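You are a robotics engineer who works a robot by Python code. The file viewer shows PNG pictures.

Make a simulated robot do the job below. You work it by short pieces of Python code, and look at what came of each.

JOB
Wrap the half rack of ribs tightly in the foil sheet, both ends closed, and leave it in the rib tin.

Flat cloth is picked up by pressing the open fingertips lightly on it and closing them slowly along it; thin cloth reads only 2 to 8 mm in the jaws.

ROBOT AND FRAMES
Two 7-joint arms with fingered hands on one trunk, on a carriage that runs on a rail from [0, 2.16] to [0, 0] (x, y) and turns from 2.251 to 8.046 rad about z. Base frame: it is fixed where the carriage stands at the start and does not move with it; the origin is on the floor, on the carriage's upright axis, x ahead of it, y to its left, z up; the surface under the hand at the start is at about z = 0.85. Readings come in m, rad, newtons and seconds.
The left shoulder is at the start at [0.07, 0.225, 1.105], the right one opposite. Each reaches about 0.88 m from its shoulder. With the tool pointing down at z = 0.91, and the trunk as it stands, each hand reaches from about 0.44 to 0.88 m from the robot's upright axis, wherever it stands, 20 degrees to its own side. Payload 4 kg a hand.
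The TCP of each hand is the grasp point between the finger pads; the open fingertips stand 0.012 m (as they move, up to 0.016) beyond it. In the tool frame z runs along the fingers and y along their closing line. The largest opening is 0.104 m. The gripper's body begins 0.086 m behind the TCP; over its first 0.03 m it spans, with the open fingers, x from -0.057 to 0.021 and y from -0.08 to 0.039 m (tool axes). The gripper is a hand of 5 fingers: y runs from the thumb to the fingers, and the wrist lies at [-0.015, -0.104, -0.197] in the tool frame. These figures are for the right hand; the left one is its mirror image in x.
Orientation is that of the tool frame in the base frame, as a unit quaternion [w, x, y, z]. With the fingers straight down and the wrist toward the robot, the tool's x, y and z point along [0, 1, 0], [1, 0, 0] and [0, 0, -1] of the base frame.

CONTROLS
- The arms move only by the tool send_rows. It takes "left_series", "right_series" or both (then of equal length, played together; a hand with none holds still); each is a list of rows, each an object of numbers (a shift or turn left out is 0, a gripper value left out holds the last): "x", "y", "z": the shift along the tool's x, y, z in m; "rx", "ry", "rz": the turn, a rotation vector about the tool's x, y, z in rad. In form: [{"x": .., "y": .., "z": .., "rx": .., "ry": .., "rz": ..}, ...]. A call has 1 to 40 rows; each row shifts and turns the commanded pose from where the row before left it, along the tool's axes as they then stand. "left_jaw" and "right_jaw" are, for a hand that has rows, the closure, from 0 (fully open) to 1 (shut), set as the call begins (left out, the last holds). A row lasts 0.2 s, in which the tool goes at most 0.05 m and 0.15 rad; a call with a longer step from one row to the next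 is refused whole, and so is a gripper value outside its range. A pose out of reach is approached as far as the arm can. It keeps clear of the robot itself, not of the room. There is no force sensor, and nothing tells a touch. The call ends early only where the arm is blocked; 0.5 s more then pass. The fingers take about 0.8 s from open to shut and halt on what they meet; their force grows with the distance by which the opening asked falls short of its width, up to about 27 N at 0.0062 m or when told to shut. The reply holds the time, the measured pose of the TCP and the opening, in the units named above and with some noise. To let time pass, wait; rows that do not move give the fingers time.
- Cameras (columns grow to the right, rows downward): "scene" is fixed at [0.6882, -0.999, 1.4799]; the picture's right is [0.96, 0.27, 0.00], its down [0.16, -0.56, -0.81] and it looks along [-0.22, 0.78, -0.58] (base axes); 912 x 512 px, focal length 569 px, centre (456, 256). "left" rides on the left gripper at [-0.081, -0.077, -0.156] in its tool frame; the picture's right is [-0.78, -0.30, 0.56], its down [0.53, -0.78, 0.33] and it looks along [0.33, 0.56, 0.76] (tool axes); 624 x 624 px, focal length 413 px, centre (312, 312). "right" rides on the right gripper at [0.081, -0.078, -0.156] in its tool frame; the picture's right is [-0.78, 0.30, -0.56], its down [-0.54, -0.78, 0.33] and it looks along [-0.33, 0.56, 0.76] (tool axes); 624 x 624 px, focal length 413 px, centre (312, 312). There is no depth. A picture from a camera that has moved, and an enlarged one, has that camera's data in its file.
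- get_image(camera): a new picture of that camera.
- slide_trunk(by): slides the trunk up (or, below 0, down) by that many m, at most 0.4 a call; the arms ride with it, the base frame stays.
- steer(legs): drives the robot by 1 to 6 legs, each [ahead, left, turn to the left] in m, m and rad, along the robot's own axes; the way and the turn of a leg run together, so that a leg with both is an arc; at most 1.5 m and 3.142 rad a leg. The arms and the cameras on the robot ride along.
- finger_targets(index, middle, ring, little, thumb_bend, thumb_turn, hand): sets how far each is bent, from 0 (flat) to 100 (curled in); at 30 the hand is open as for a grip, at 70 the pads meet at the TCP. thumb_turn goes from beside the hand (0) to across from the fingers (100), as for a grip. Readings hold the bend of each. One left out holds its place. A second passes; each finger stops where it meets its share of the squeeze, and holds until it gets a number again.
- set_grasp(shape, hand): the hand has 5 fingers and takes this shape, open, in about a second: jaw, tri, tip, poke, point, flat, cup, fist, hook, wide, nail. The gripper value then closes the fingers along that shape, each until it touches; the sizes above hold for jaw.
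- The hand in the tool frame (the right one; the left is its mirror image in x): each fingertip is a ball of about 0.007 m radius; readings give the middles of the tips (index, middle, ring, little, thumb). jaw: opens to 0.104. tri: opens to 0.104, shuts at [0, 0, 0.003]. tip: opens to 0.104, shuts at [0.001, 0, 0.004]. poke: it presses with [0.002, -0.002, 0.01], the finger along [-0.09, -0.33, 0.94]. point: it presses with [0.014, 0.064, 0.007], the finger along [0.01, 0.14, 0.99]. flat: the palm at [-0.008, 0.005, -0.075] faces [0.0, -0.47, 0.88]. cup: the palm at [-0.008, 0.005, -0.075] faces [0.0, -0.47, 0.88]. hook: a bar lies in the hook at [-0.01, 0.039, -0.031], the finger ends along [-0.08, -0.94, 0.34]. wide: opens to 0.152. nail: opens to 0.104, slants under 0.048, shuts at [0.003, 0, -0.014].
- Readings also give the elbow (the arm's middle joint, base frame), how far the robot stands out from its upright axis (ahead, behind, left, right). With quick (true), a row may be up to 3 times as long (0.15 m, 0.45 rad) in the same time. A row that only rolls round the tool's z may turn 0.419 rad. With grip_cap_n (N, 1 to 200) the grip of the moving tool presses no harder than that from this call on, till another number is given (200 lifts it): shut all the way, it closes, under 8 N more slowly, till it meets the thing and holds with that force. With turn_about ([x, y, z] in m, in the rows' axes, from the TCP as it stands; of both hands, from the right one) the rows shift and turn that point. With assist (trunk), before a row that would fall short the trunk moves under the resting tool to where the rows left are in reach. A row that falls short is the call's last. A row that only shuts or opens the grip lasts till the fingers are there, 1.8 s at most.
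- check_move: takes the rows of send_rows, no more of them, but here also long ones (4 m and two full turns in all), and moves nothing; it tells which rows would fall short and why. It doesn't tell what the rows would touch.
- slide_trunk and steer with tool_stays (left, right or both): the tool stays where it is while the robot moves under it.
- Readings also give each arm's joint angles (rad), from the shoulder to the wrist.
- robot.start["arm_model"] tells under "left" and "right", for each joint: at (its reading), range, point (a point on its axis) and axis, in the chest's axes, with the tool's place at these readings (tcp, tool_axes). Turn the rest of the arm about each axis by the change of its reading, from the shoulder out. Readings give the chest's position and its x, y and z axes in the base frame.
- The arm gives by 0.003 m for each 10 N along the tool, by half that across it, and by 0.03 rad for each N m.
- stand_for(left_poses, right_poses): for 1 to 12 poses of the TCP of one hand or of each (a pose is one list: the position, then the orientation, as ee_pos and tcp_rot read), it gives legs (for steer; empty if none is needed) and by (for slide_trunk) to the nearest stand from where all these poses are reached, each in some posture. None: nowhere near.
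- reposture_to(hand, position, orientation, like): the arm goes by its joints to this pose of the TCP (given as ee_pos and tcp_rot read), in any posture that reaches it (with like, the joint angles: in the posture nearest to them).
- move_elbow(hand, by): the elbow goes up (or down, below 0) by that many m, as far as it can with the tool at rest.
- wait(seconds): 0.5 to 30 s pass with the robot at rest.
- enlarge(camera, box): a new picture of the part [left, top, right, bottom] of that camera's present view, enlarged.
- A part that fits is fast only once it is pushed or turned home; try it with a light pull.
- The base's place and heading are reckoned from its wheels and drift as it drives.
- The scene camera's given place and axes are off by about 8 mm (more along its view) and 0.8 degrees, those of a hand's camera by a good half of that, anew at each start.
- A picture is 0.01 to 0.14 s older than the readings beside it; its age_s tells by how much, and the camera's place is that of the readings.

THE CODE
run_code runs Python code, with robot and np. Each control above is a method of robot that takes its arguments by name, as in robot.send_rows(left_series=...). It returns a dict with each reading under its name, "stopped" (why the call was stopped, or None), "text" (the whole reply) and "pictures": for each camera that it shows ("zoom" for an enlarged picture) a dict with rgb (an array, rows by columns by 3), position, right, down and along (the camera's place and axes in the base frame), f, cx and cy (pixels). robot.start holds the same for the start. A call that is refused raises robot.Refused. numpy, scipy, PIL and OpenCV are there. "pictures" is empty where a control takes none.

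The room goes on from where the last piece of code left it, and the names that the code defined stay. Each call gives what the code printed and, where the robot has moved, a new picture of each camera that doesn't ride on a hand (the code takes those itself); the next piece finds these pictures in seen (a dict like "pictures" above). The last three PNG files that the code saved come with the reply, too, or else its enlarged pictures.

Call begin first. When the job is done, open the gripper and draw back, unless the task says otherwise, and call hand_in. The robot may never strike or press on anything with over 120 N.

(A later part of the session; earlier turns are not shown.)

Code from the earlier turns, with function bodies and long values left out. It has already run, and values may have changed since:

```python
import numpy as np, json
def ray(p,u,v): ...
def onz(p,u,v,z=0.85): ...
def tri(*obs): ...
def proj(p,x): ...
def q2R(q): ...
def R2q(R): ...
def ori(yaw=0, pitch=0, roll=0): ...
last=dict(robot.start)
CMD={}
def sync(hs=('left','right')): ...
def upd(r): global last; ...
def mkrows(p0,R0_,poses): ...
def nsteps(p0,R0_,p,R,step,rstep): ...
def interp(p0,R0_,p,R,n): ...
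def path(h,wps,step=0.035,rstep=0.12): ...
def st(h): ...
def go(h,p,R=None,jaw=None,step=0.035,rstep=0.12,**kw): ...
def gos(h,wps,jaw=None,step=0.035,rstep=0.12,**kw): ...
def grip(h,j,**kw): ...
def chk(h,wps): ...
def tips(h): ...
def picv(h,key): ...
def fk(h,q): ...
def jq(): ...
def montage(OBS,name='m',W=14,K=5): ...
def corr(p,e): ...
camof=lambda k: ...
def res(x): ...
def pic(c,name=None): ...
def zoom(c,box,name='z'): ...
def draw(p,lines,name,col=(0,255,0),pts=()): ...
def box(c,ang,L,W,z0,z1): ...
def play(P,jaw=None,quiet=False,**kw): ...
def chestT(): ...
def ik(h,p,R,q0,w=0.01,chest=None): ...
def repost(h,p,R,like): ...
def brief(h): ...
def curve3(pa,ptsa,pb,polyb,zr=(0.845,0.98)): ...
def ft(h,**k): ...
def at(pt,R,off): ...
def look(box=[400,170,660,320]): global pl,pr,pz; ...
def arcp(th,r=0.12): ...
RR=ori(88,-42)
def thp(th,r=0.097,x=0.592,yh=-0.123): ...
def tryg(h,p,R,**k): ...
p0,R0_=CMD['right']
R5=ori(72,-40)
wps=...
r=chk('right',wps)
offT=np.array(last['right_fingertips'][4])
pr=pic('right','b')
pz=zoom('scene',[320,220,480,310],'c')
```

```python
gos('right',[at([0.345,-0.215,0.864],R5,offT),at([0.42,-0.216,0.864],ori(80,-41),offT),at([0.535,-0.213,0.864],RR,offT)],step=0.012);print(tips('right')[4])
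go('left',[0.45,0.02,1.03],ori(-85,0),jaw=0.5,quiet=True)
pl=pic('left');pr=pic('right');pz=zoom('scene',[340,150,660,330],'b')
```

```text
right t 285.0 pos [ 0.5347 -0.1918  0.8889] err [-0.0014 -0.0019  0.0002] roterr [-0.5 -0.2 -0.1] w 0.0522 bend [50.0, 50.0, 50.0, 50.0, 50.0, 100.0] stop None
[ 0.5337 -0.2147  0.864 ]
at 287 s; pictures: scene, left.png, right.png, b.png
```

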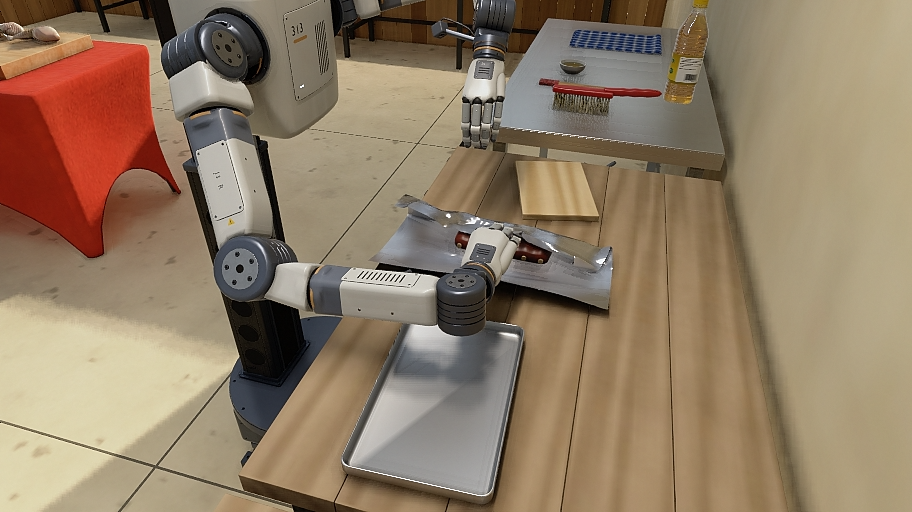

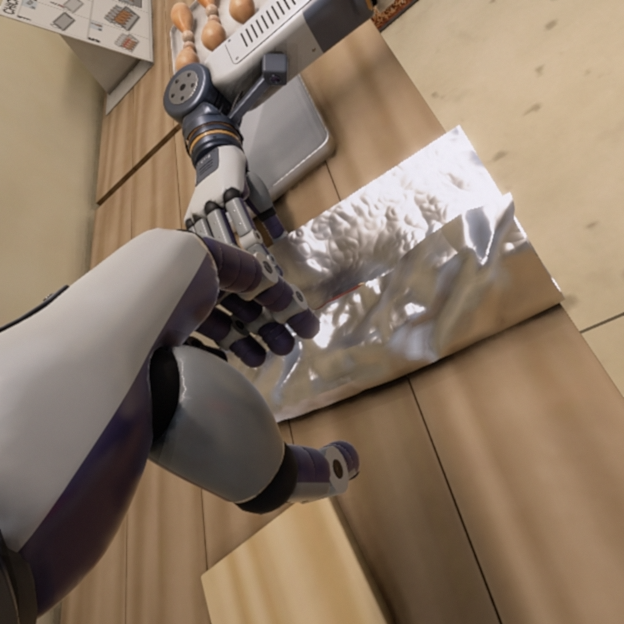

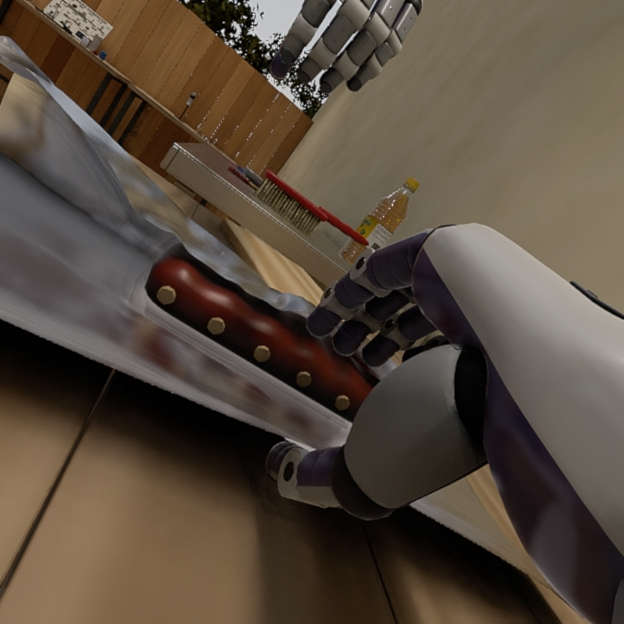

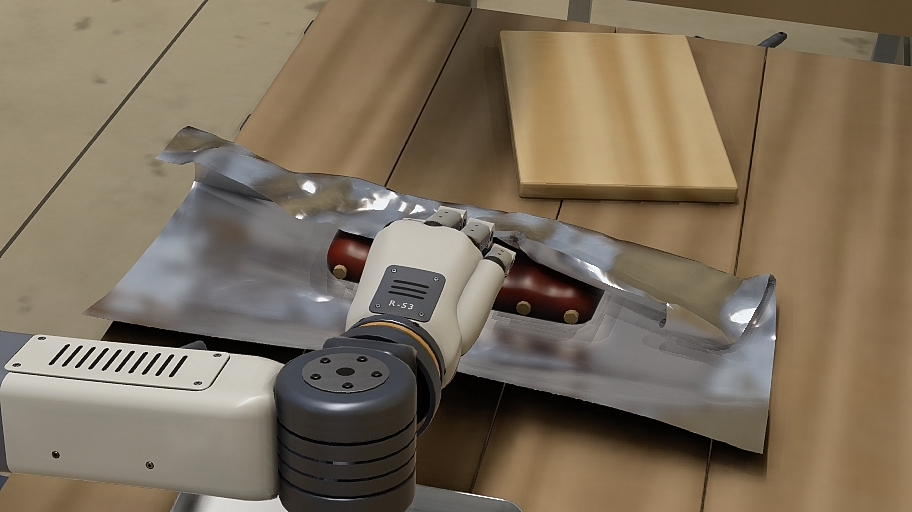

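```python
print(tri((pz,157,157),(pl,511,192)),tri((pz,195,185),(pl,563,297)),tri((pz,188,126),(pl,525,236)))
curve3(pl,[(470,208),(440,230),(410,250),(385,274),(360,284)],pz,[(157,157),(185,163),(200,160),(240,180),(300,217),(340,230),(380,238)],(0.86,0.97))
print([onz(pl,*uv,0.865) for uv in [(560,303),(480,342),(410,373),(340,400),(280,419)]])
print(onz(pr,167,295,0.867),onz(pr,343,403,0.867),tri((pr,167,295),(pz,340,272)))
```

```text
(array([ 0.3255, -0.1013,  0.9174]), [0.0005, 0.0005]) (array([ 0.329 , -0.0388,  0.8589]), [0.0, 0.0]) (array([ 0.3343, -0.0624,  0.922 ]), [0.0004, 0.0004])
(470, 208) [ 0.3526 -0.1056  0.9205] 0.1
(440, 230) [ 0.3779 -0.1057  0.916 ] 0.4
(410, 250) [ 0.4056 -0.1107  0.9065] 0.2
(385, 274) [ 0.435  -0.1117  0.8935] 0.0
(360, 284) [ 0.4594 -0.1166  0.8925] 0.0
[array([ 0.3334, -0.0333,  0.865 ]), array([ 0.3939, -0.0319,  0.865 ]), array([ 0.4542, -0.0329,  0.865 ]), array([ 0.5232, -0.0375,  0.865 ]), array([ 0.5915, -0.0459,  0.865 ])]
[ 0.4646 -0.1296  0.867 ] [ 0.5902 -0.1353  0.867 ] (array([ 0.4644, -0.1293,  0.8671]), [0.0003, 0.0003])
at 287 s; pictures: none, as the robot has not moved
```

```python
Rl=ori(-90,0)
wps=[([0.375,-0.072,0.96],Rl),([0.375,-0.080,0.90],Rl),([0.375,-0.082,0.868],Rl)]
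r=chk('left',wps)
go('left',*wps[0],jaw=0.68,quiet=True)
gos('left',wps[1:],step=0.012,quiet=True);brief('left')
pl=pic('left','a');upd(robot.wait(seconds=4))
go('left',[0.375,-0.078,0.90],Rl,step=0.012,quiet=True)
pr=pic('right','b')
go('left',[0.385,-0.07,0.94],Rl,step=0.015,quiet=True)
pz=zoom('scene',[340,150,660,330],'c')
```

```text
every row is in reach
left fingertips at the last pose, as now bent (base frame): [[0.369, -0.116, 0.862], [0.386, -0.116, 0.862], [0.402, -0.116, 0.866], [0.417, -0.118, 0.878], [0.375, -0.049, 0.863]]
cmd [ 0.375 -0.082  0.868] err [ 0.0003 -0.0012 -0.0032] rot [-0.   0.1 -0.1] w 0.0302 tipz [0.8615 0.8613 0.865  0.8768 0.8613] [59.0, 58.0, 61.0, 61.0, 60.0, 100.0]
at 297 s; pictures: scene, a.png, b.png, c.png
```

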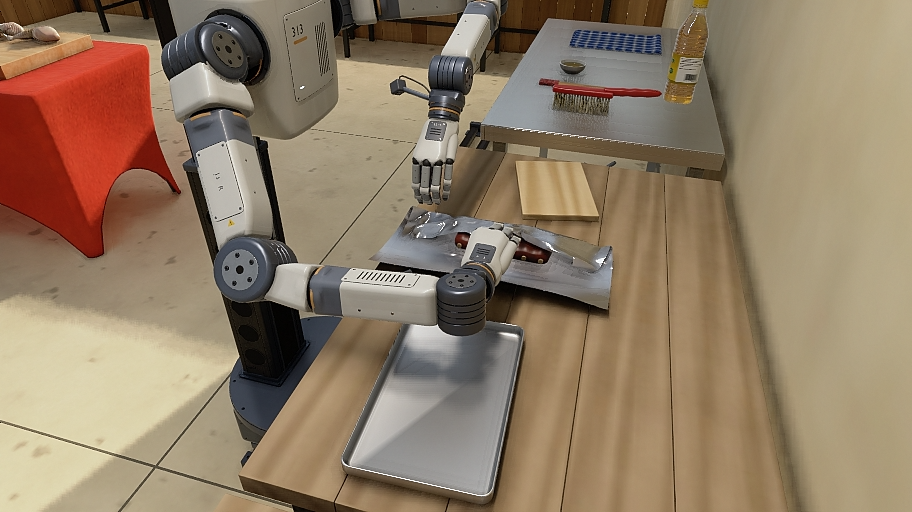

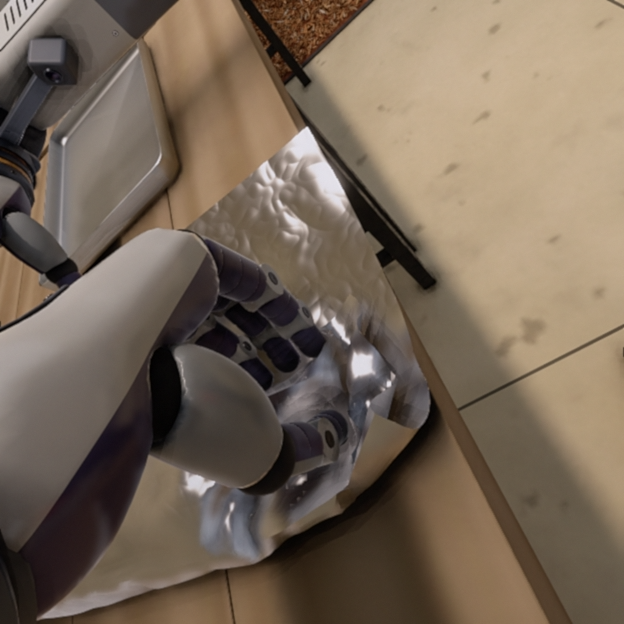

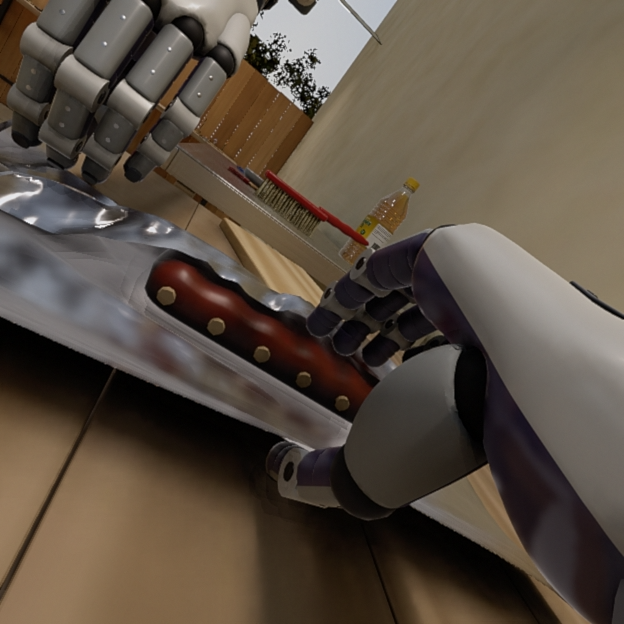

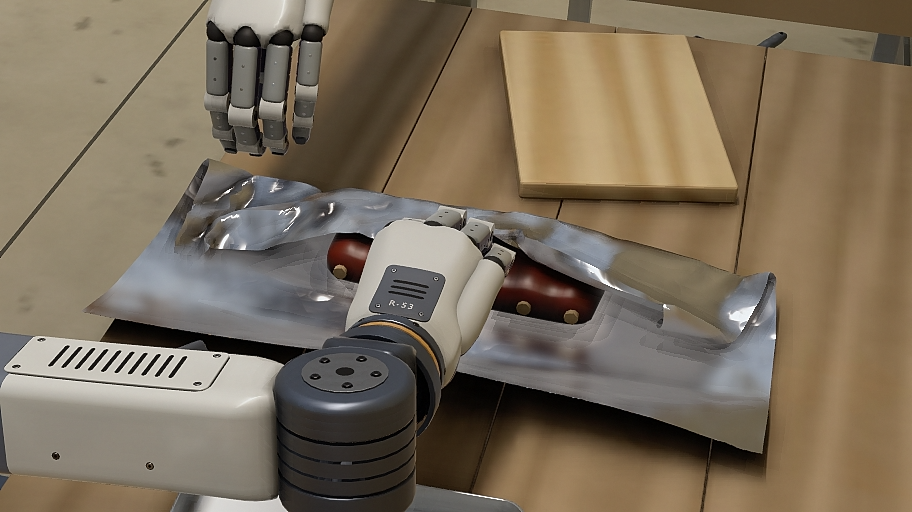

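```python
go('left',[0.48,0.10,1.0],ori(-75,-10),quiet=True)
X=0.537
seq=[(-0.200,0.878,-42),(-0.186,0.893,-40),(-0.168,0.906,-36),(-0.146,0.912,-28)]
gos('right',[at([X,y,z],ori(88,p),offT) for y,z,p in seq],step=0.01)
pl=pic('left','a')
seq=[(-0.125,0.918,-25),(-0.108,0.913,-25),(-0.100,0.903,-25)]
gos('right',[at([X,y,z],ori(88,p),offT) for y,z,p in seq],step=0.008);print(tips('right')[4])
pl=pic('left','b');pz=zoom('scene',[340,150,660,330],'c')
```

```text
right t 301.4 pos [ 0.5373 -0.1205  0.9298] err [-0.001  -0.0029 -0.0006] roterr [-0.   0.1  0. ] w 0.0522 bend [50.0, 50.0, 50.0, 50.0, 50.0, 100.0] stop None
right t 303.4 pos [ 0.5367 -0.0724  0.9188] err [-0.0016 -0.0017 -0.0011] roterr [-0.2  0.  -0.1] w 0.0522 bend [50.0, 50.0, 50.0, 50.0, 50.0, 100.0] stop None
[ 0.5354 -0.1016  0.9018]
at 304 s; pictures: scene, a.png, b.png, c.png
```

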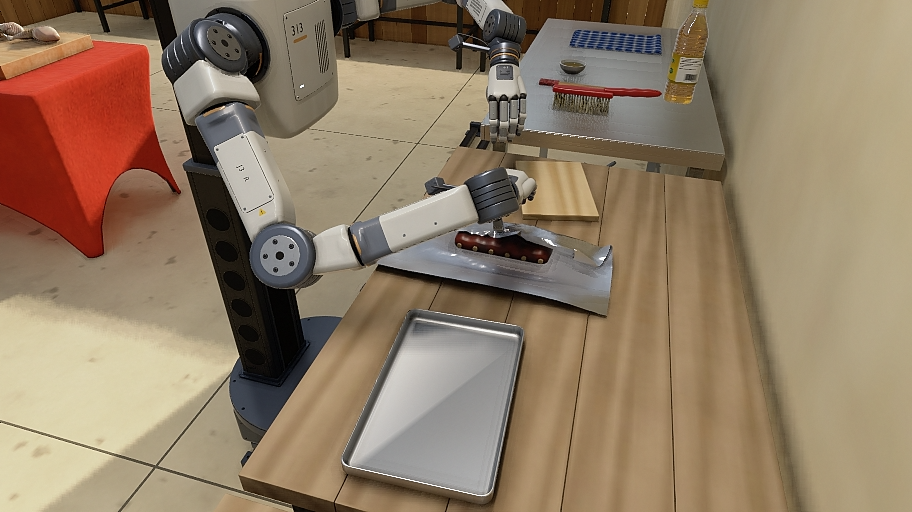

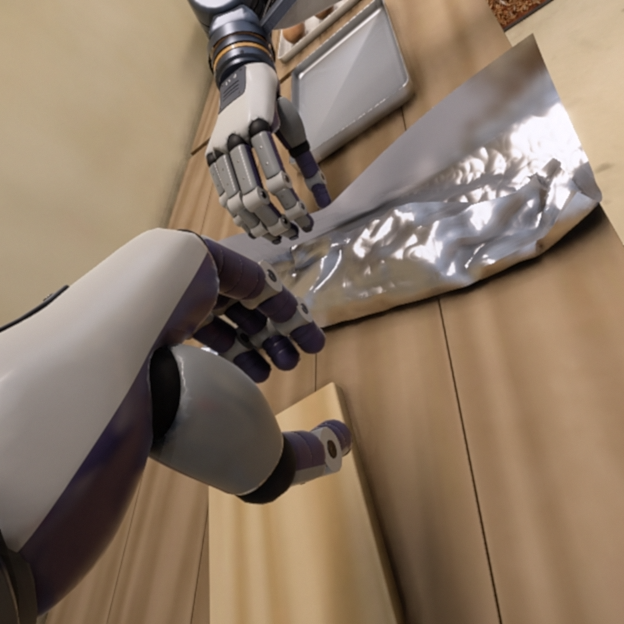

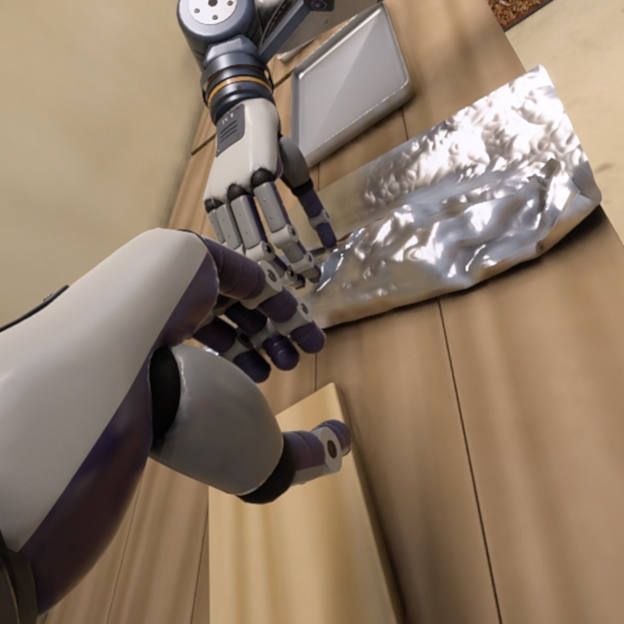

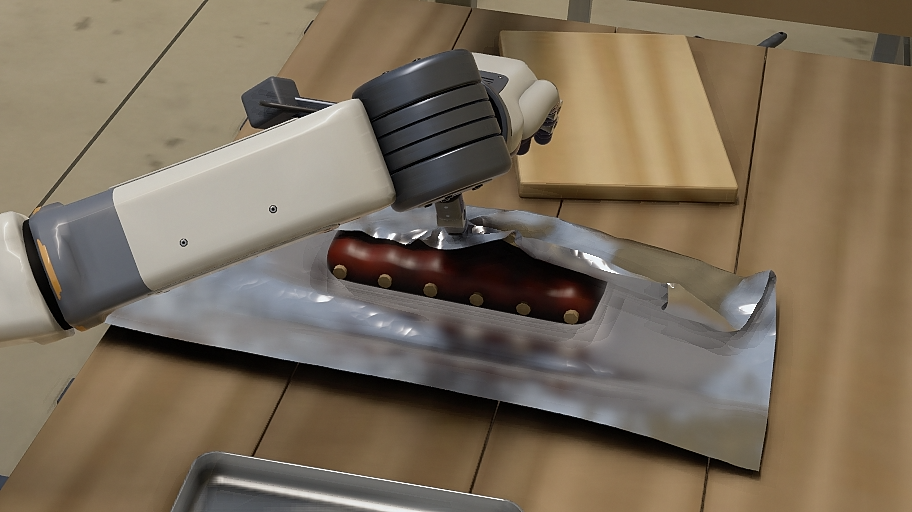

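```python
go('right',*at([X,-0.11,0.93],ori(88,-25),offT),step=0.012,quiet=True)
pl=pic('left','');pz=zoom('scene',[340,150,660,330],'c')
gos('right',[at([X,-0.22,0.93],ori(88,-35),offT),at([X,-0.27,0.90],RR,offT),at([X,-0.268,0.864],RR,offT)],step=0.025,quiet=True)
pl=pic('left','a');pr=pic('right','b')
```

```text
at 308 s; pictures: scene, c.png, a.png, b.png
```

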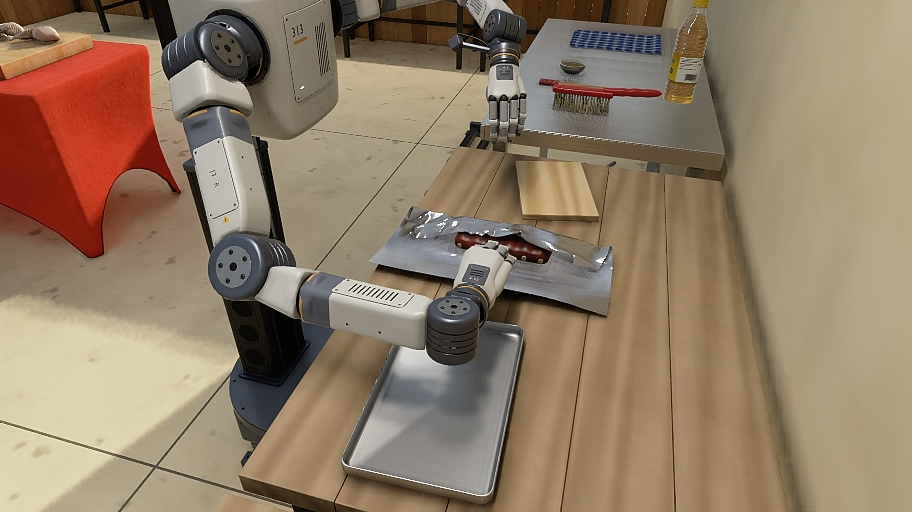

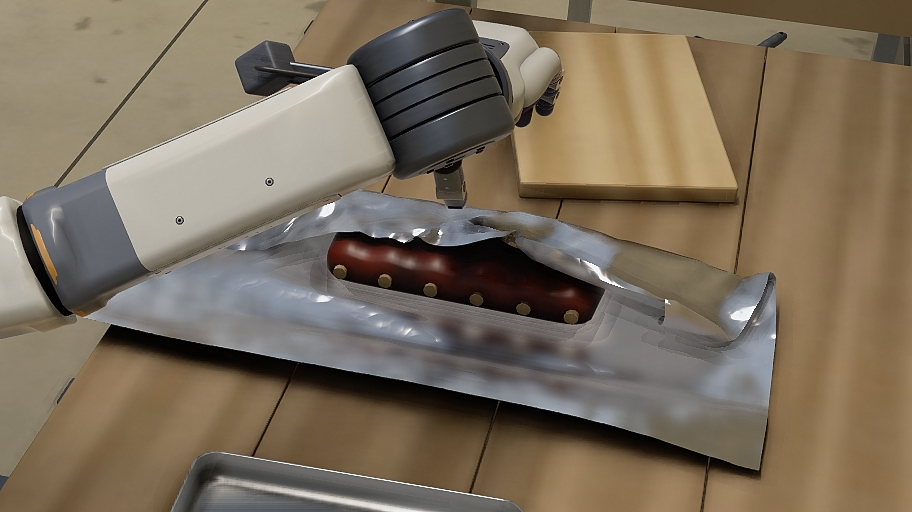

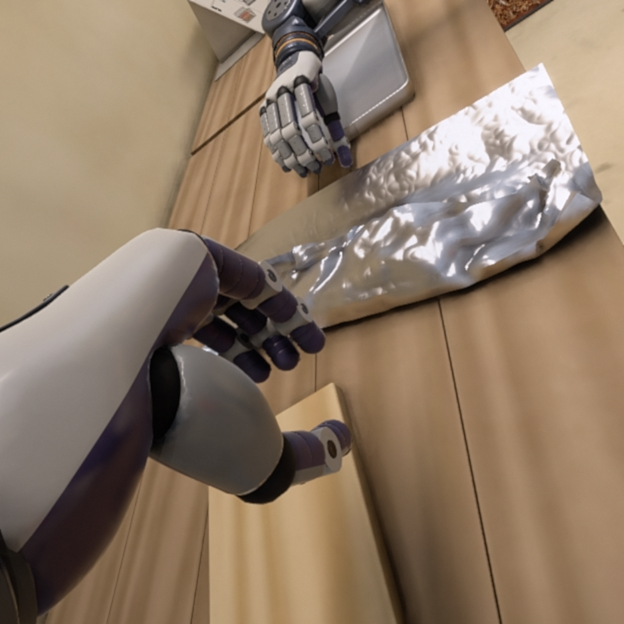

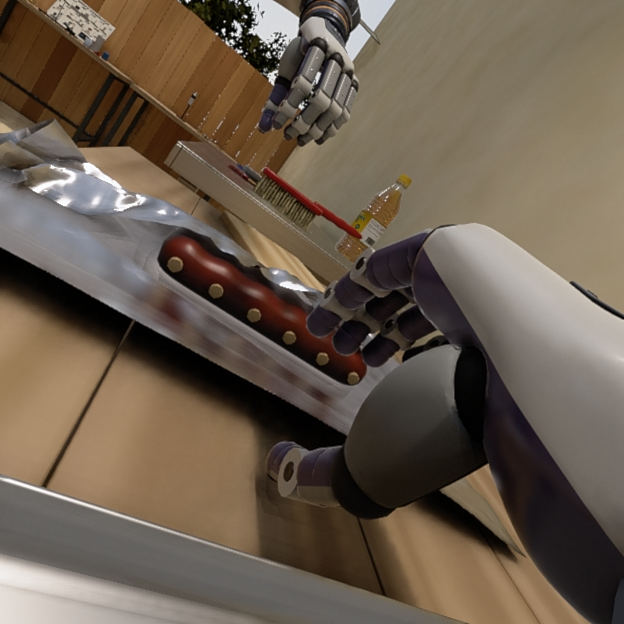

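```python
curve3(pl,[(480,98),(405,143),(350,173),(290,208)],pz,[(85,318),(295,362),(500,400),(620,425),(710,457),(760,472)],(0.85,0.9))
Rb=ori(-93,-35)
gos('left',[([0.53,0.0,0.92],Rb),([0.53,-0.018,0.873],Rb)],jaw=0.92,step=0.025,quiet=True)
go('left',[0.53,-0.036,0.872],Rb,step=0.006);print(tips('left'))
gos('right',[at([X,-0.245,0.862],RR,offT),at([X,-0.205,0.862],RR,offT),at([X,-0.175,0.867],ori(88,-38),offT)],step=0.01)
pr=pic('right','b');pz=zoom('scene',[340,150,660,330],'c')
```

```text
(480, 98) [ 0.3775 -0.2304  0.869 ] 0.2
(405, 143) [ 0.46   -0.2323  0.8675] 0.0
(350, 173) [ 0.5308 -0.2351  0.869 ] 0.4
(290, 208) [ 0.6234 -0.2364  0.8695] 0.7
left t 311.2 pos [ 0.5292 -0.0367  0.871 ] err [-0.0008 -0.0007 -0.001 ] roterr [-0.3  0.2 -0.2] w 0.0092 bend [67.0, 68.0, 66.0, 67.0, 66.0, 100.0] stop None
[[ 0.5226 -0.0482  0.8738]
 [ 0.5401 -0.0478  0.8746]
 [ 0.5556 -0.0469  0.8782]
 [ 0.571  -0.0433  0.8892]
 [ 0.5298 -0.0287  0.8621]]
right t 314.1 pos [ 0.5373 -0.1529  0.8909] err [-0.0009 -0.0026  0.0009] roterr [ 0.1  0.1 -0.1] w 0.0522 bend [50.0, 50.0, 50.0, 50.0, 50.0, 100.0] stop None
at 314 s; pictures: scene, b.png, c.png
```

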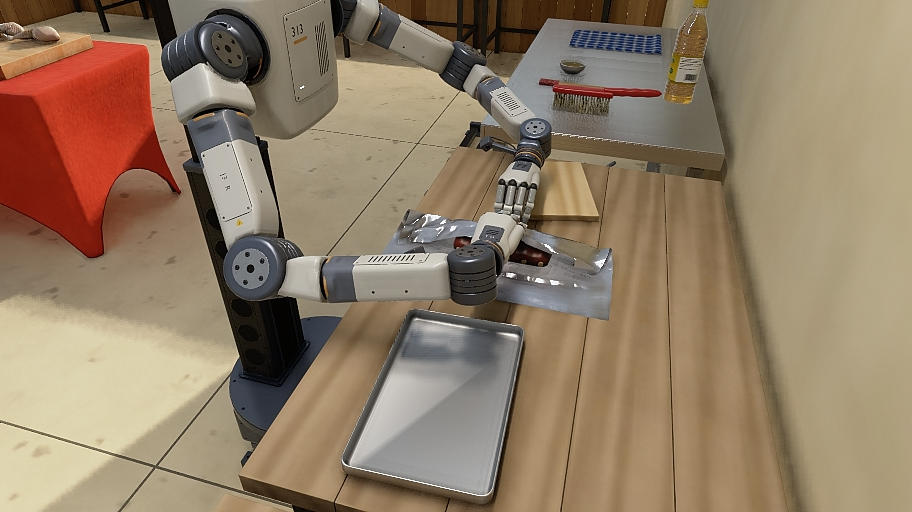

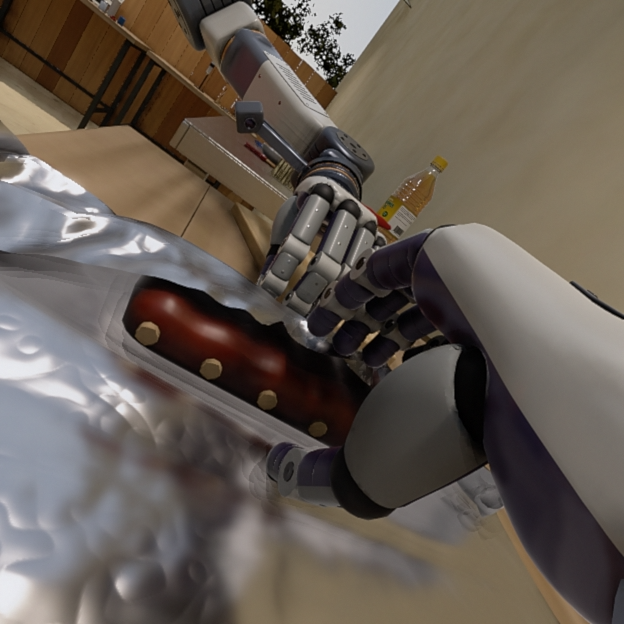

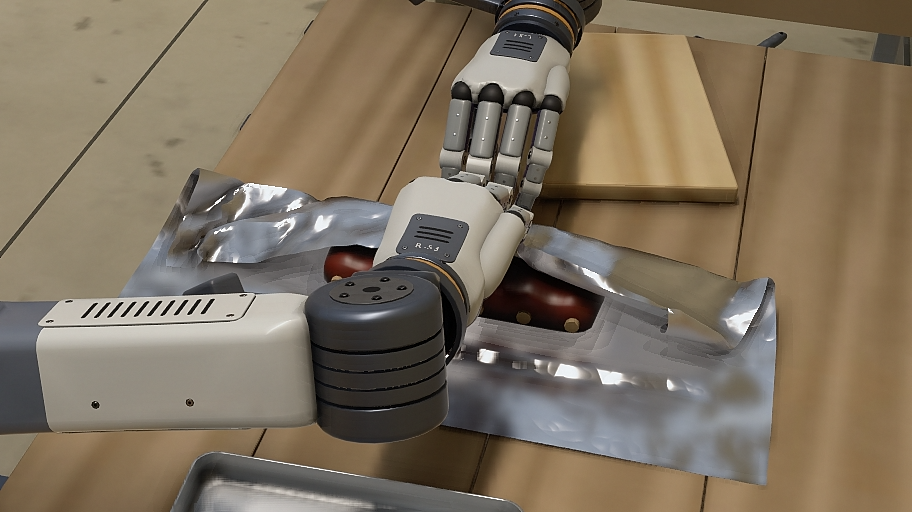

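```python
gos('right',[at([X,-0.18,0.89],ori(88,-38),offT),at([X,-0.275,0.895],RR,offT),at([X,-0.275,0.866],RR,offT)],step=0.02,quiet=True)
pr=pic('right','a')
gos('left',[([0.53,-0.01,0.885],Rb),([0.50,0.10,1.0],ori(-75,-10))],step=0.025,quiet=True)
pr=pic('right','b');pl=pic('left','c');pz=zoom('scene',[340,150,660,330],'')
print(onz(pz,765,484,0.852))
```

```text
[ 0.7526 -0.247   0.852 ]
at 319 s; pictures: scene, a.png, b.png, c.png
```

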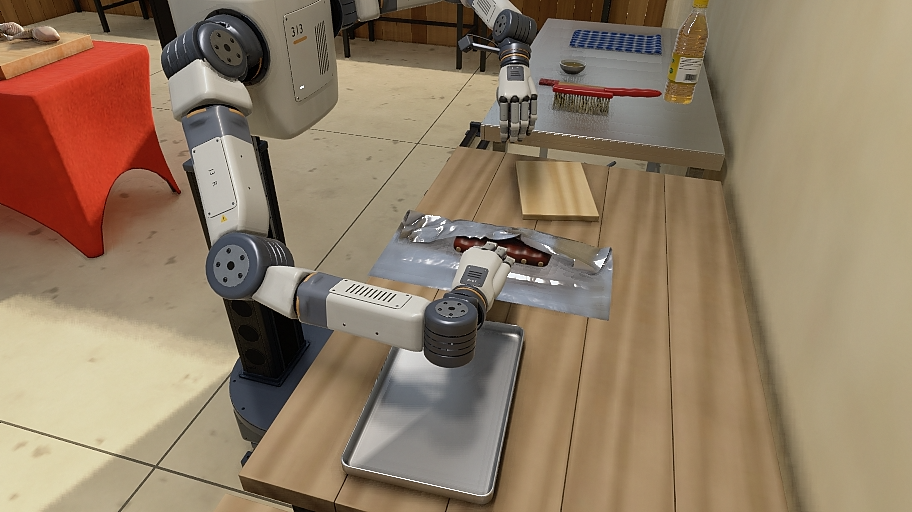

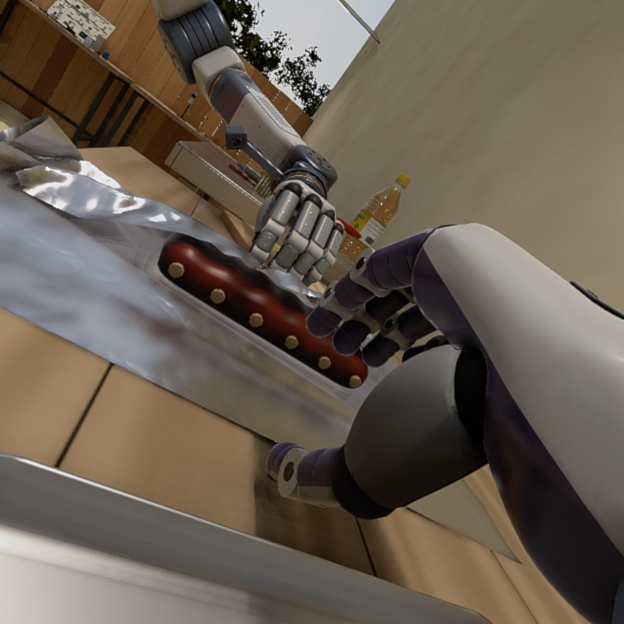

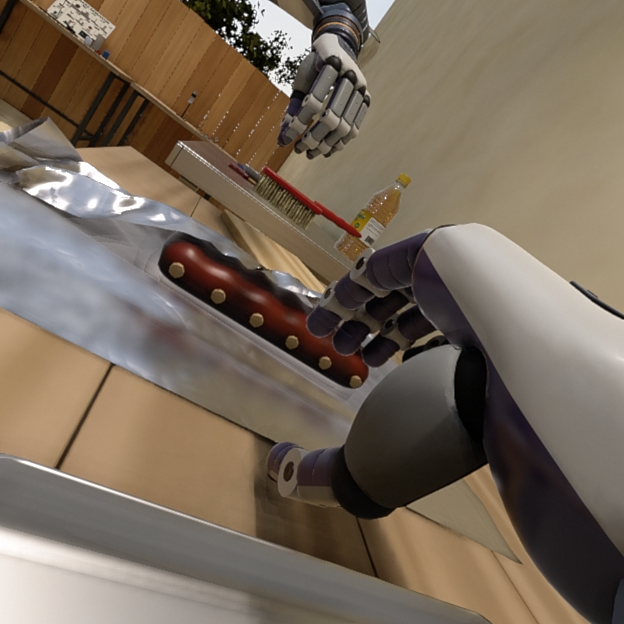

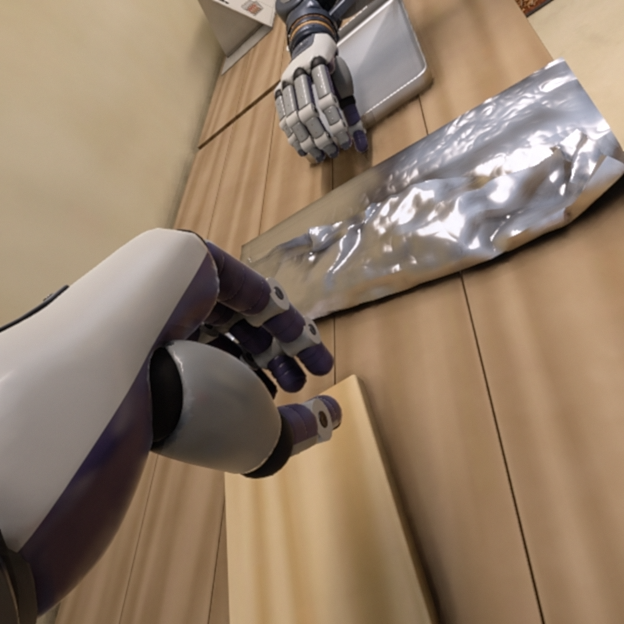

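```python
cn=onz(pl,565,60,0.851);print(cn,onz(pl,552,60),onz(pl,427,135),onz(pl,331,190),onz(pl,241,247))
print(tri((pr,176,270),(pz,336,284)),onz(pr,176,270,0.867),onz(pr,355,381,0.867))
gos('right',[at([X,-0.28,0.905],RR,offT),at([0.33,-0.285,0.905],R5,offT)],quiet=True)
go('right',*at([0.308,-0.275,0.838],R5,offT),step=0.015)
pr=pic('right','a');pz=zoom('scene',[320,220,480,310],'c')
```

```text
[ 0.3222 -0.2404  0.851 ] [ 0.33   -0.2528  0.85  ] [ 0.4596 -0.2506  0.85  ] [ 0.5914 -0.2534  0.85  ] [ 0.7541 -0.2447  0.85  ]
(array([ 0.4665, -0.1463,  0.8689]), [0.0006, 0.0006]) [ 0.4673 -0.1415  0.867 ] [ 0.6255 -0.1421  0.867 ]
right t 322.3 pos [ 0.3137 -0.257   0.862 ] err [-0.002  -0.0047  0.0001] roterr [ 0.1  0.2 -0.1] w 0.0522 bend [50.0, 50.0, 50.0, 50.0, 50.0, 100.0] stop None
at 322 s; pictures: scene, a.png, c.png
```

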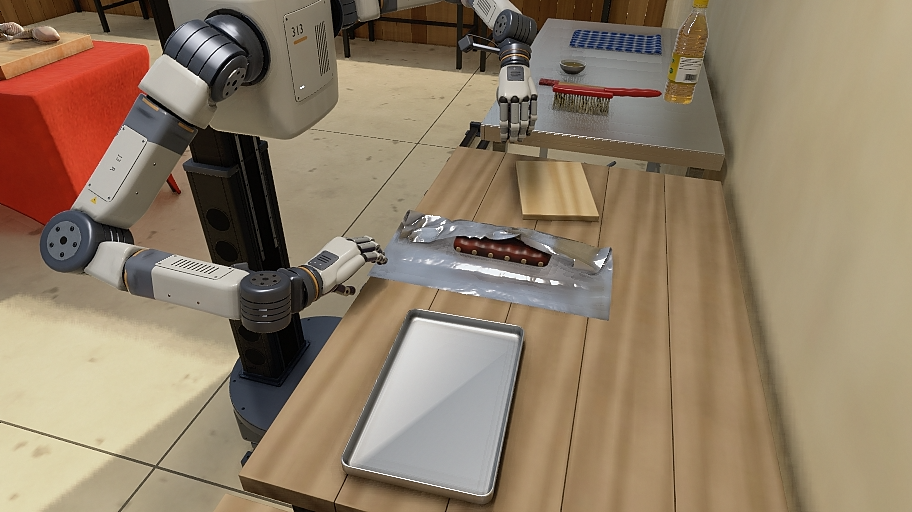

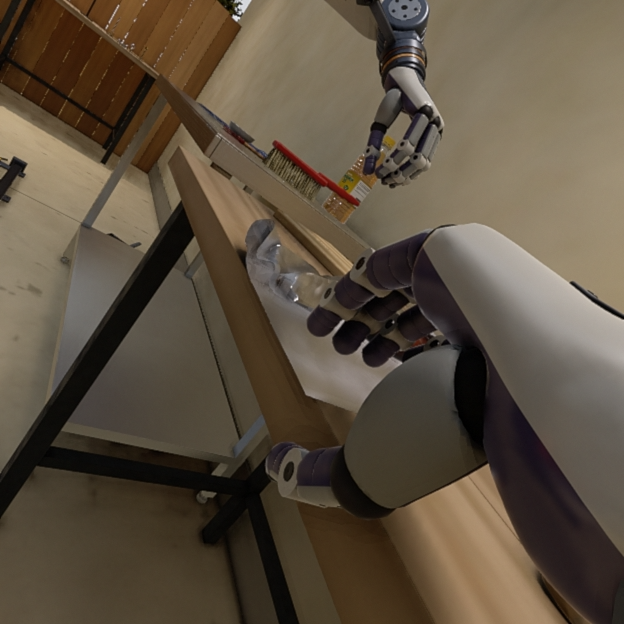

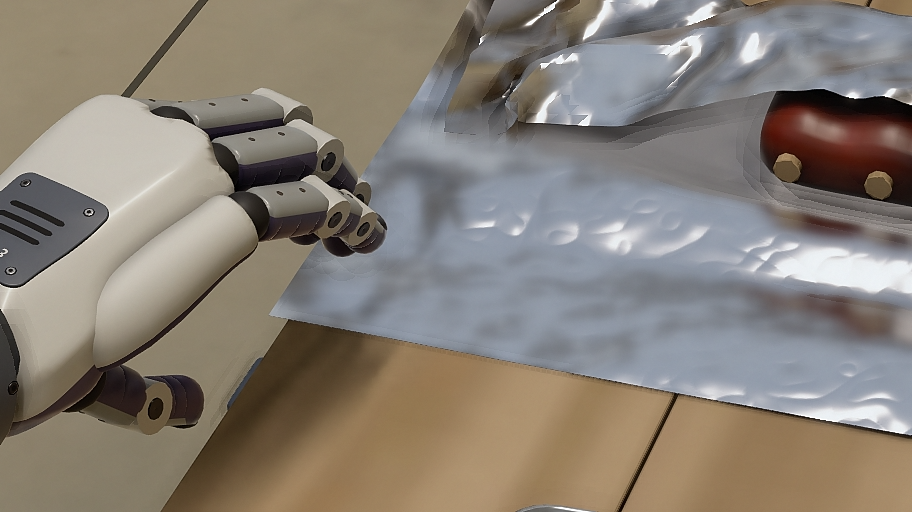

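```python
print(tri((pr,305,395),(pz,270,315)))
gos('right',[at([0.319,-0.25,0.836],R5,offT),at([0.322,-0.233,0.838],R5,offT)],step=0.008,quiet=True);print(tips('right')[4])
gos('right',[at([0.323,-0.231,0.853],R5,offT),at([0.328,-0.229,0.862],R5,offT)],step=0.004,quiet=True);print(tips('right')[4])
pr=pic('right','b');pz=zoom('scene',[320,220,480,310],'c')
```

```text
(array([ 0.3238, -0.2467,  0.8504]), [0.0012, 0.0012])
[ 0.3214 -0.2365  0.8388]
[ 0.3268 -0.2327  0.8613]
at 326 s; pictures: scene, b.png, c.png
```

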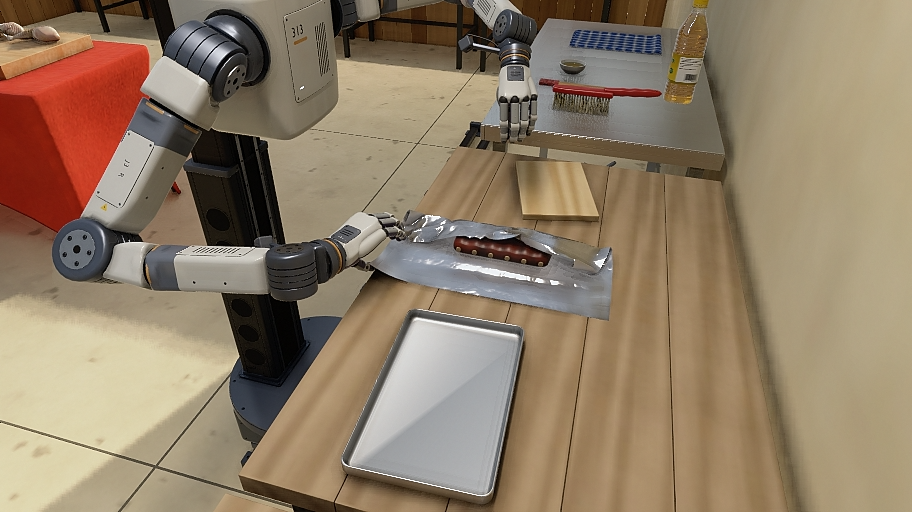

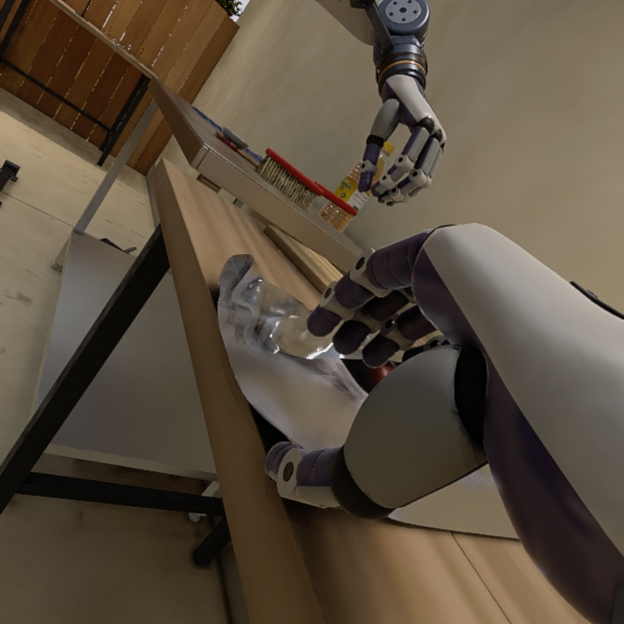

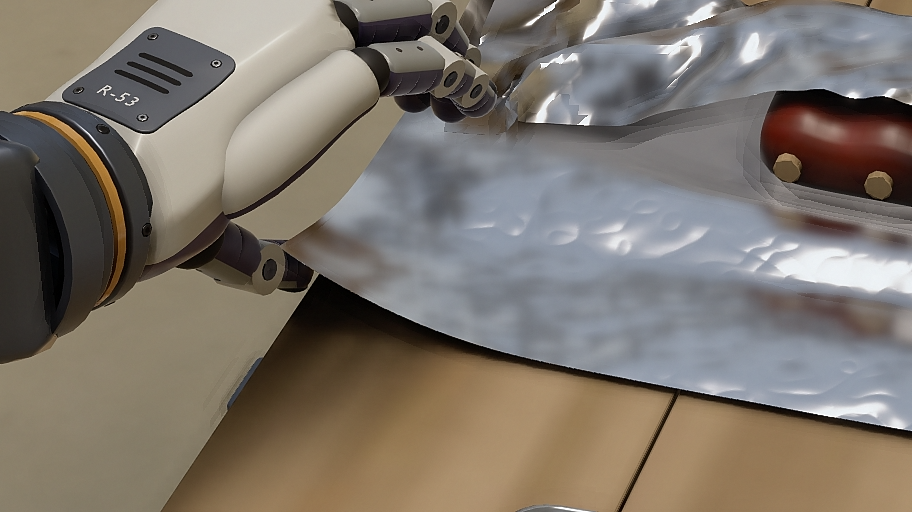

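```python
X=0.545
gos('right',[at([0.347,-0.229,0.864],R5,offT),at([0.42,-0.230,0.864],ori(80,-41),offT),at([X,-0.226,0.864],RR,offT)],step=0.012,quiet=True);print(tips('right')[4])
Rb=ori(-90,-35)
gos('left',[([0.535,0.0,0.92],Rb),([0.535,-0.02,0.873],Rb)],step=0.025,quiet=True)
go('left',[0.535,-0.035,0.872],Rb,step=0.006)
pr=pic('right','a')
gos('right',[at([X,-0.205,0.865],RR,offT),at([X,-0.18,0.869],ori(89,-36),offT)],step=0.008)
pr=pic('right','b');pz=zoom('scene',[340,150,660,330],'c')
```

```text
[ 0.5425 -0.2304  0.8638]
left t 333.1 pos [ 0.5331 -0.036   0.8698] err [-0.0019 -0.001  -0.0022] roterr [-0.3  0.5  0. ] w 0.0094 bend [67.0, 67.0, 66.0, 67.0, 66.0, 100.0] stop None
right t 334.9 pos [ 0.5453 -0.1577  0.8908] err [-0.0004 -0.0033 -0.0004] roterr [-0.1 -0.2  0.2] w 0.0518 bend [50.0, 50.0, 50.0, 50.0, 50.0, 100.0] stop None
at 335 s; pictures: scene, a.png, b.png, c.png
```

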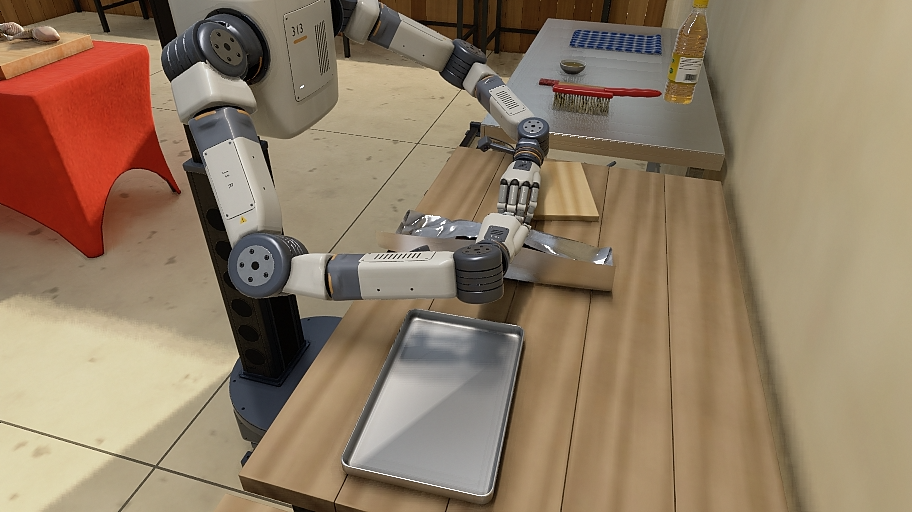

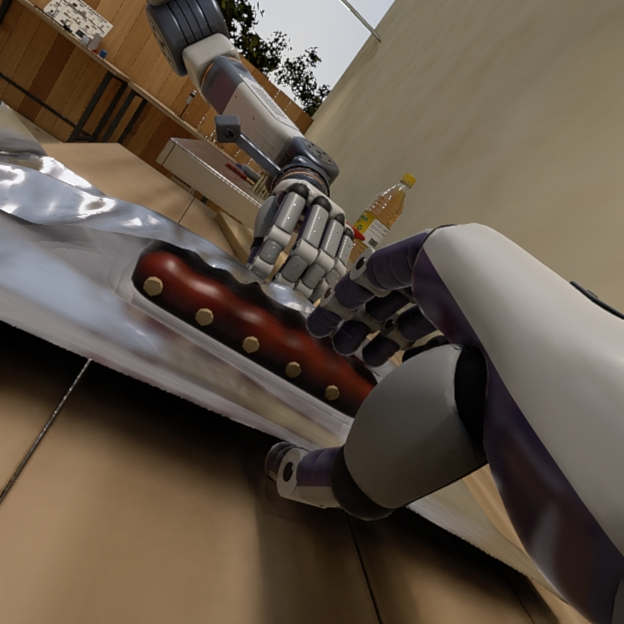

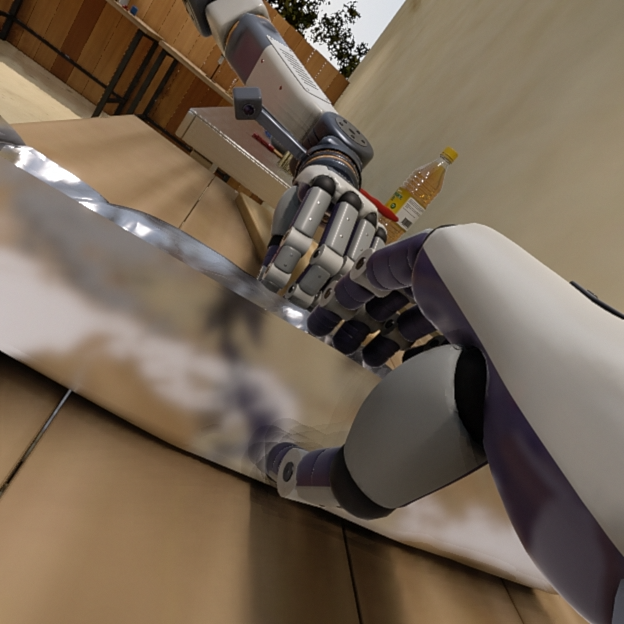

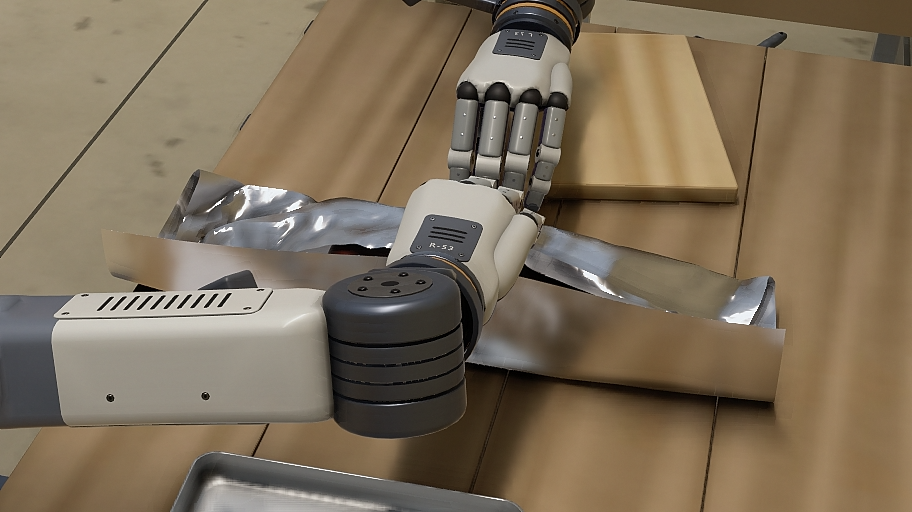

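```python
gos('right',[at([X,-0.168,0.877],ori(89,-32),offT),at([X,-0.157,0.882],ori(89,-28),offT),at([X,-0.150,0.884],ori(89,-26),offT)],step=0.005);print(tips('right'))
upd(robot.wait(seconds=3))
pr=pic('right','b');pl=pic('left','a');pz=zoom('scene',[340,150,660,330],'c')
```

```text
right t 337.4 pos [ 0.5456 -0.1234  0.9002] err [-0.0002 -0.0024 -0.0012] roterr [-0.1 -0.   0.1] w 0.0518 bend [50.0, 50.0, 50.0, 50.0, 50.0, 100.0] stop None
[[ 0.5399 -0.0926  0.9116]
 [ 0.5573 -0.0923  0.9115]
 [ 0.5747 -0.0929  0.9142]
 [ 0.5893 -0.0967  0.9267]
 [ 0.5448 -0.1524  0.8828]]
at 340 s; pictures: scene, b.png, a.png, c.png
```

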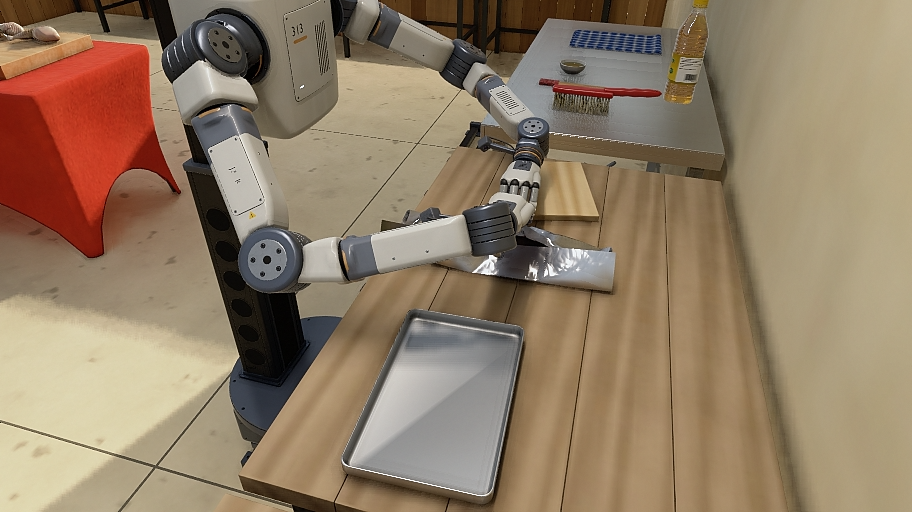

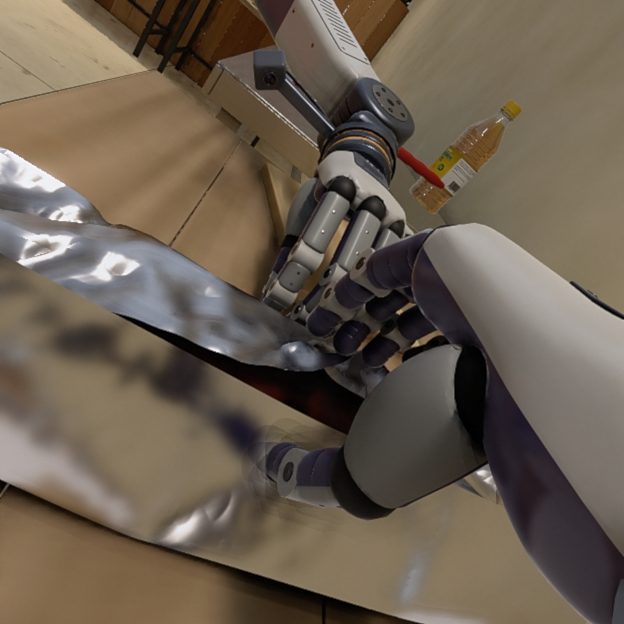

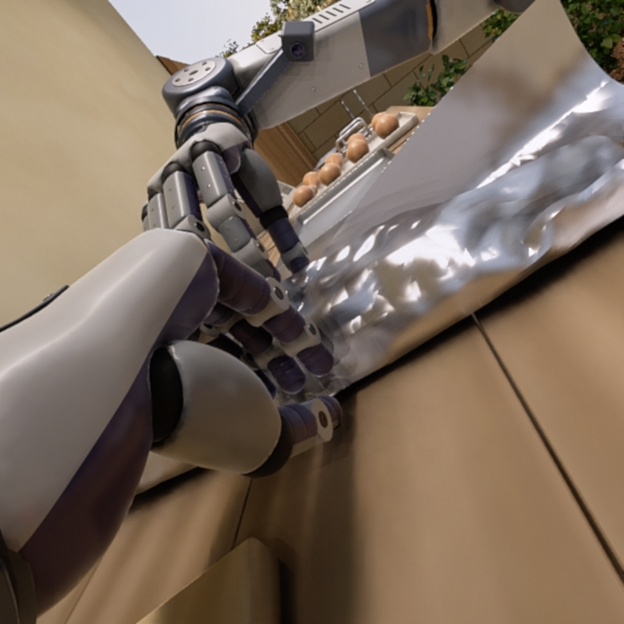

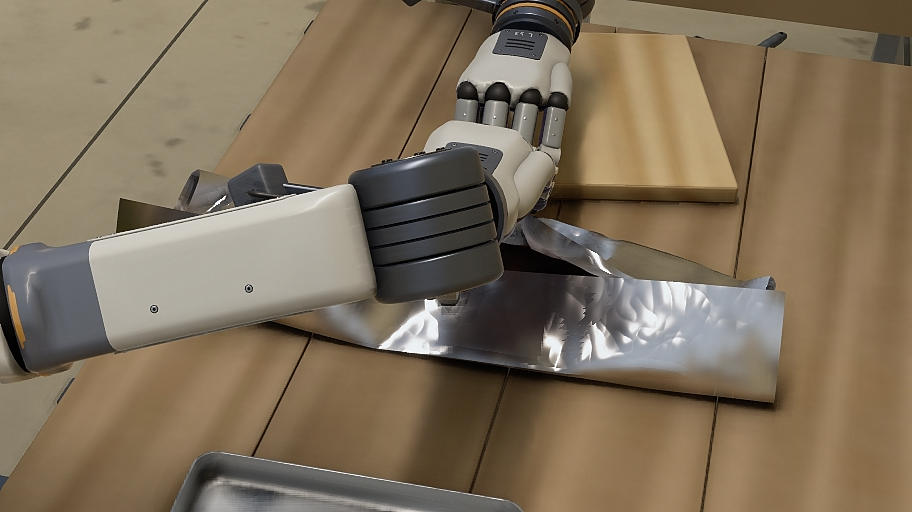

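```python
gos('right',[at([X,-0.175,0.888],ori(89,-26),offT),at([X,-0.205,0.892],ori(89,-24),offT)],step=0.008);print(tips('right'))
pr=pic('right','b');pl=pic('left','a');pz=zoom('scene',[340,150,660,330],'c')
```

```text
right t 342.5 pos [ 0.5445 -0.1794  0.9079] err [-0.0013 -0.004  -0.0005] roterr [-0.1 -0.1  0.2] w 0.0518 bend [50.0, 50.0, 50.0, 50.0, 50.0, 100.0] stop None
[[ 0.5388 -0.1482  0.9182]
 [ 0.5562 -0.1479  0.918 ]
 [ 0.5736 -0.1485  0.9208]
 [ 0.5883 -0.1518  0.9334]
 [ 0.5436 -0.209   0.8915]]
at 343 s; pictures: scene, b.png, a.png, c.png
```

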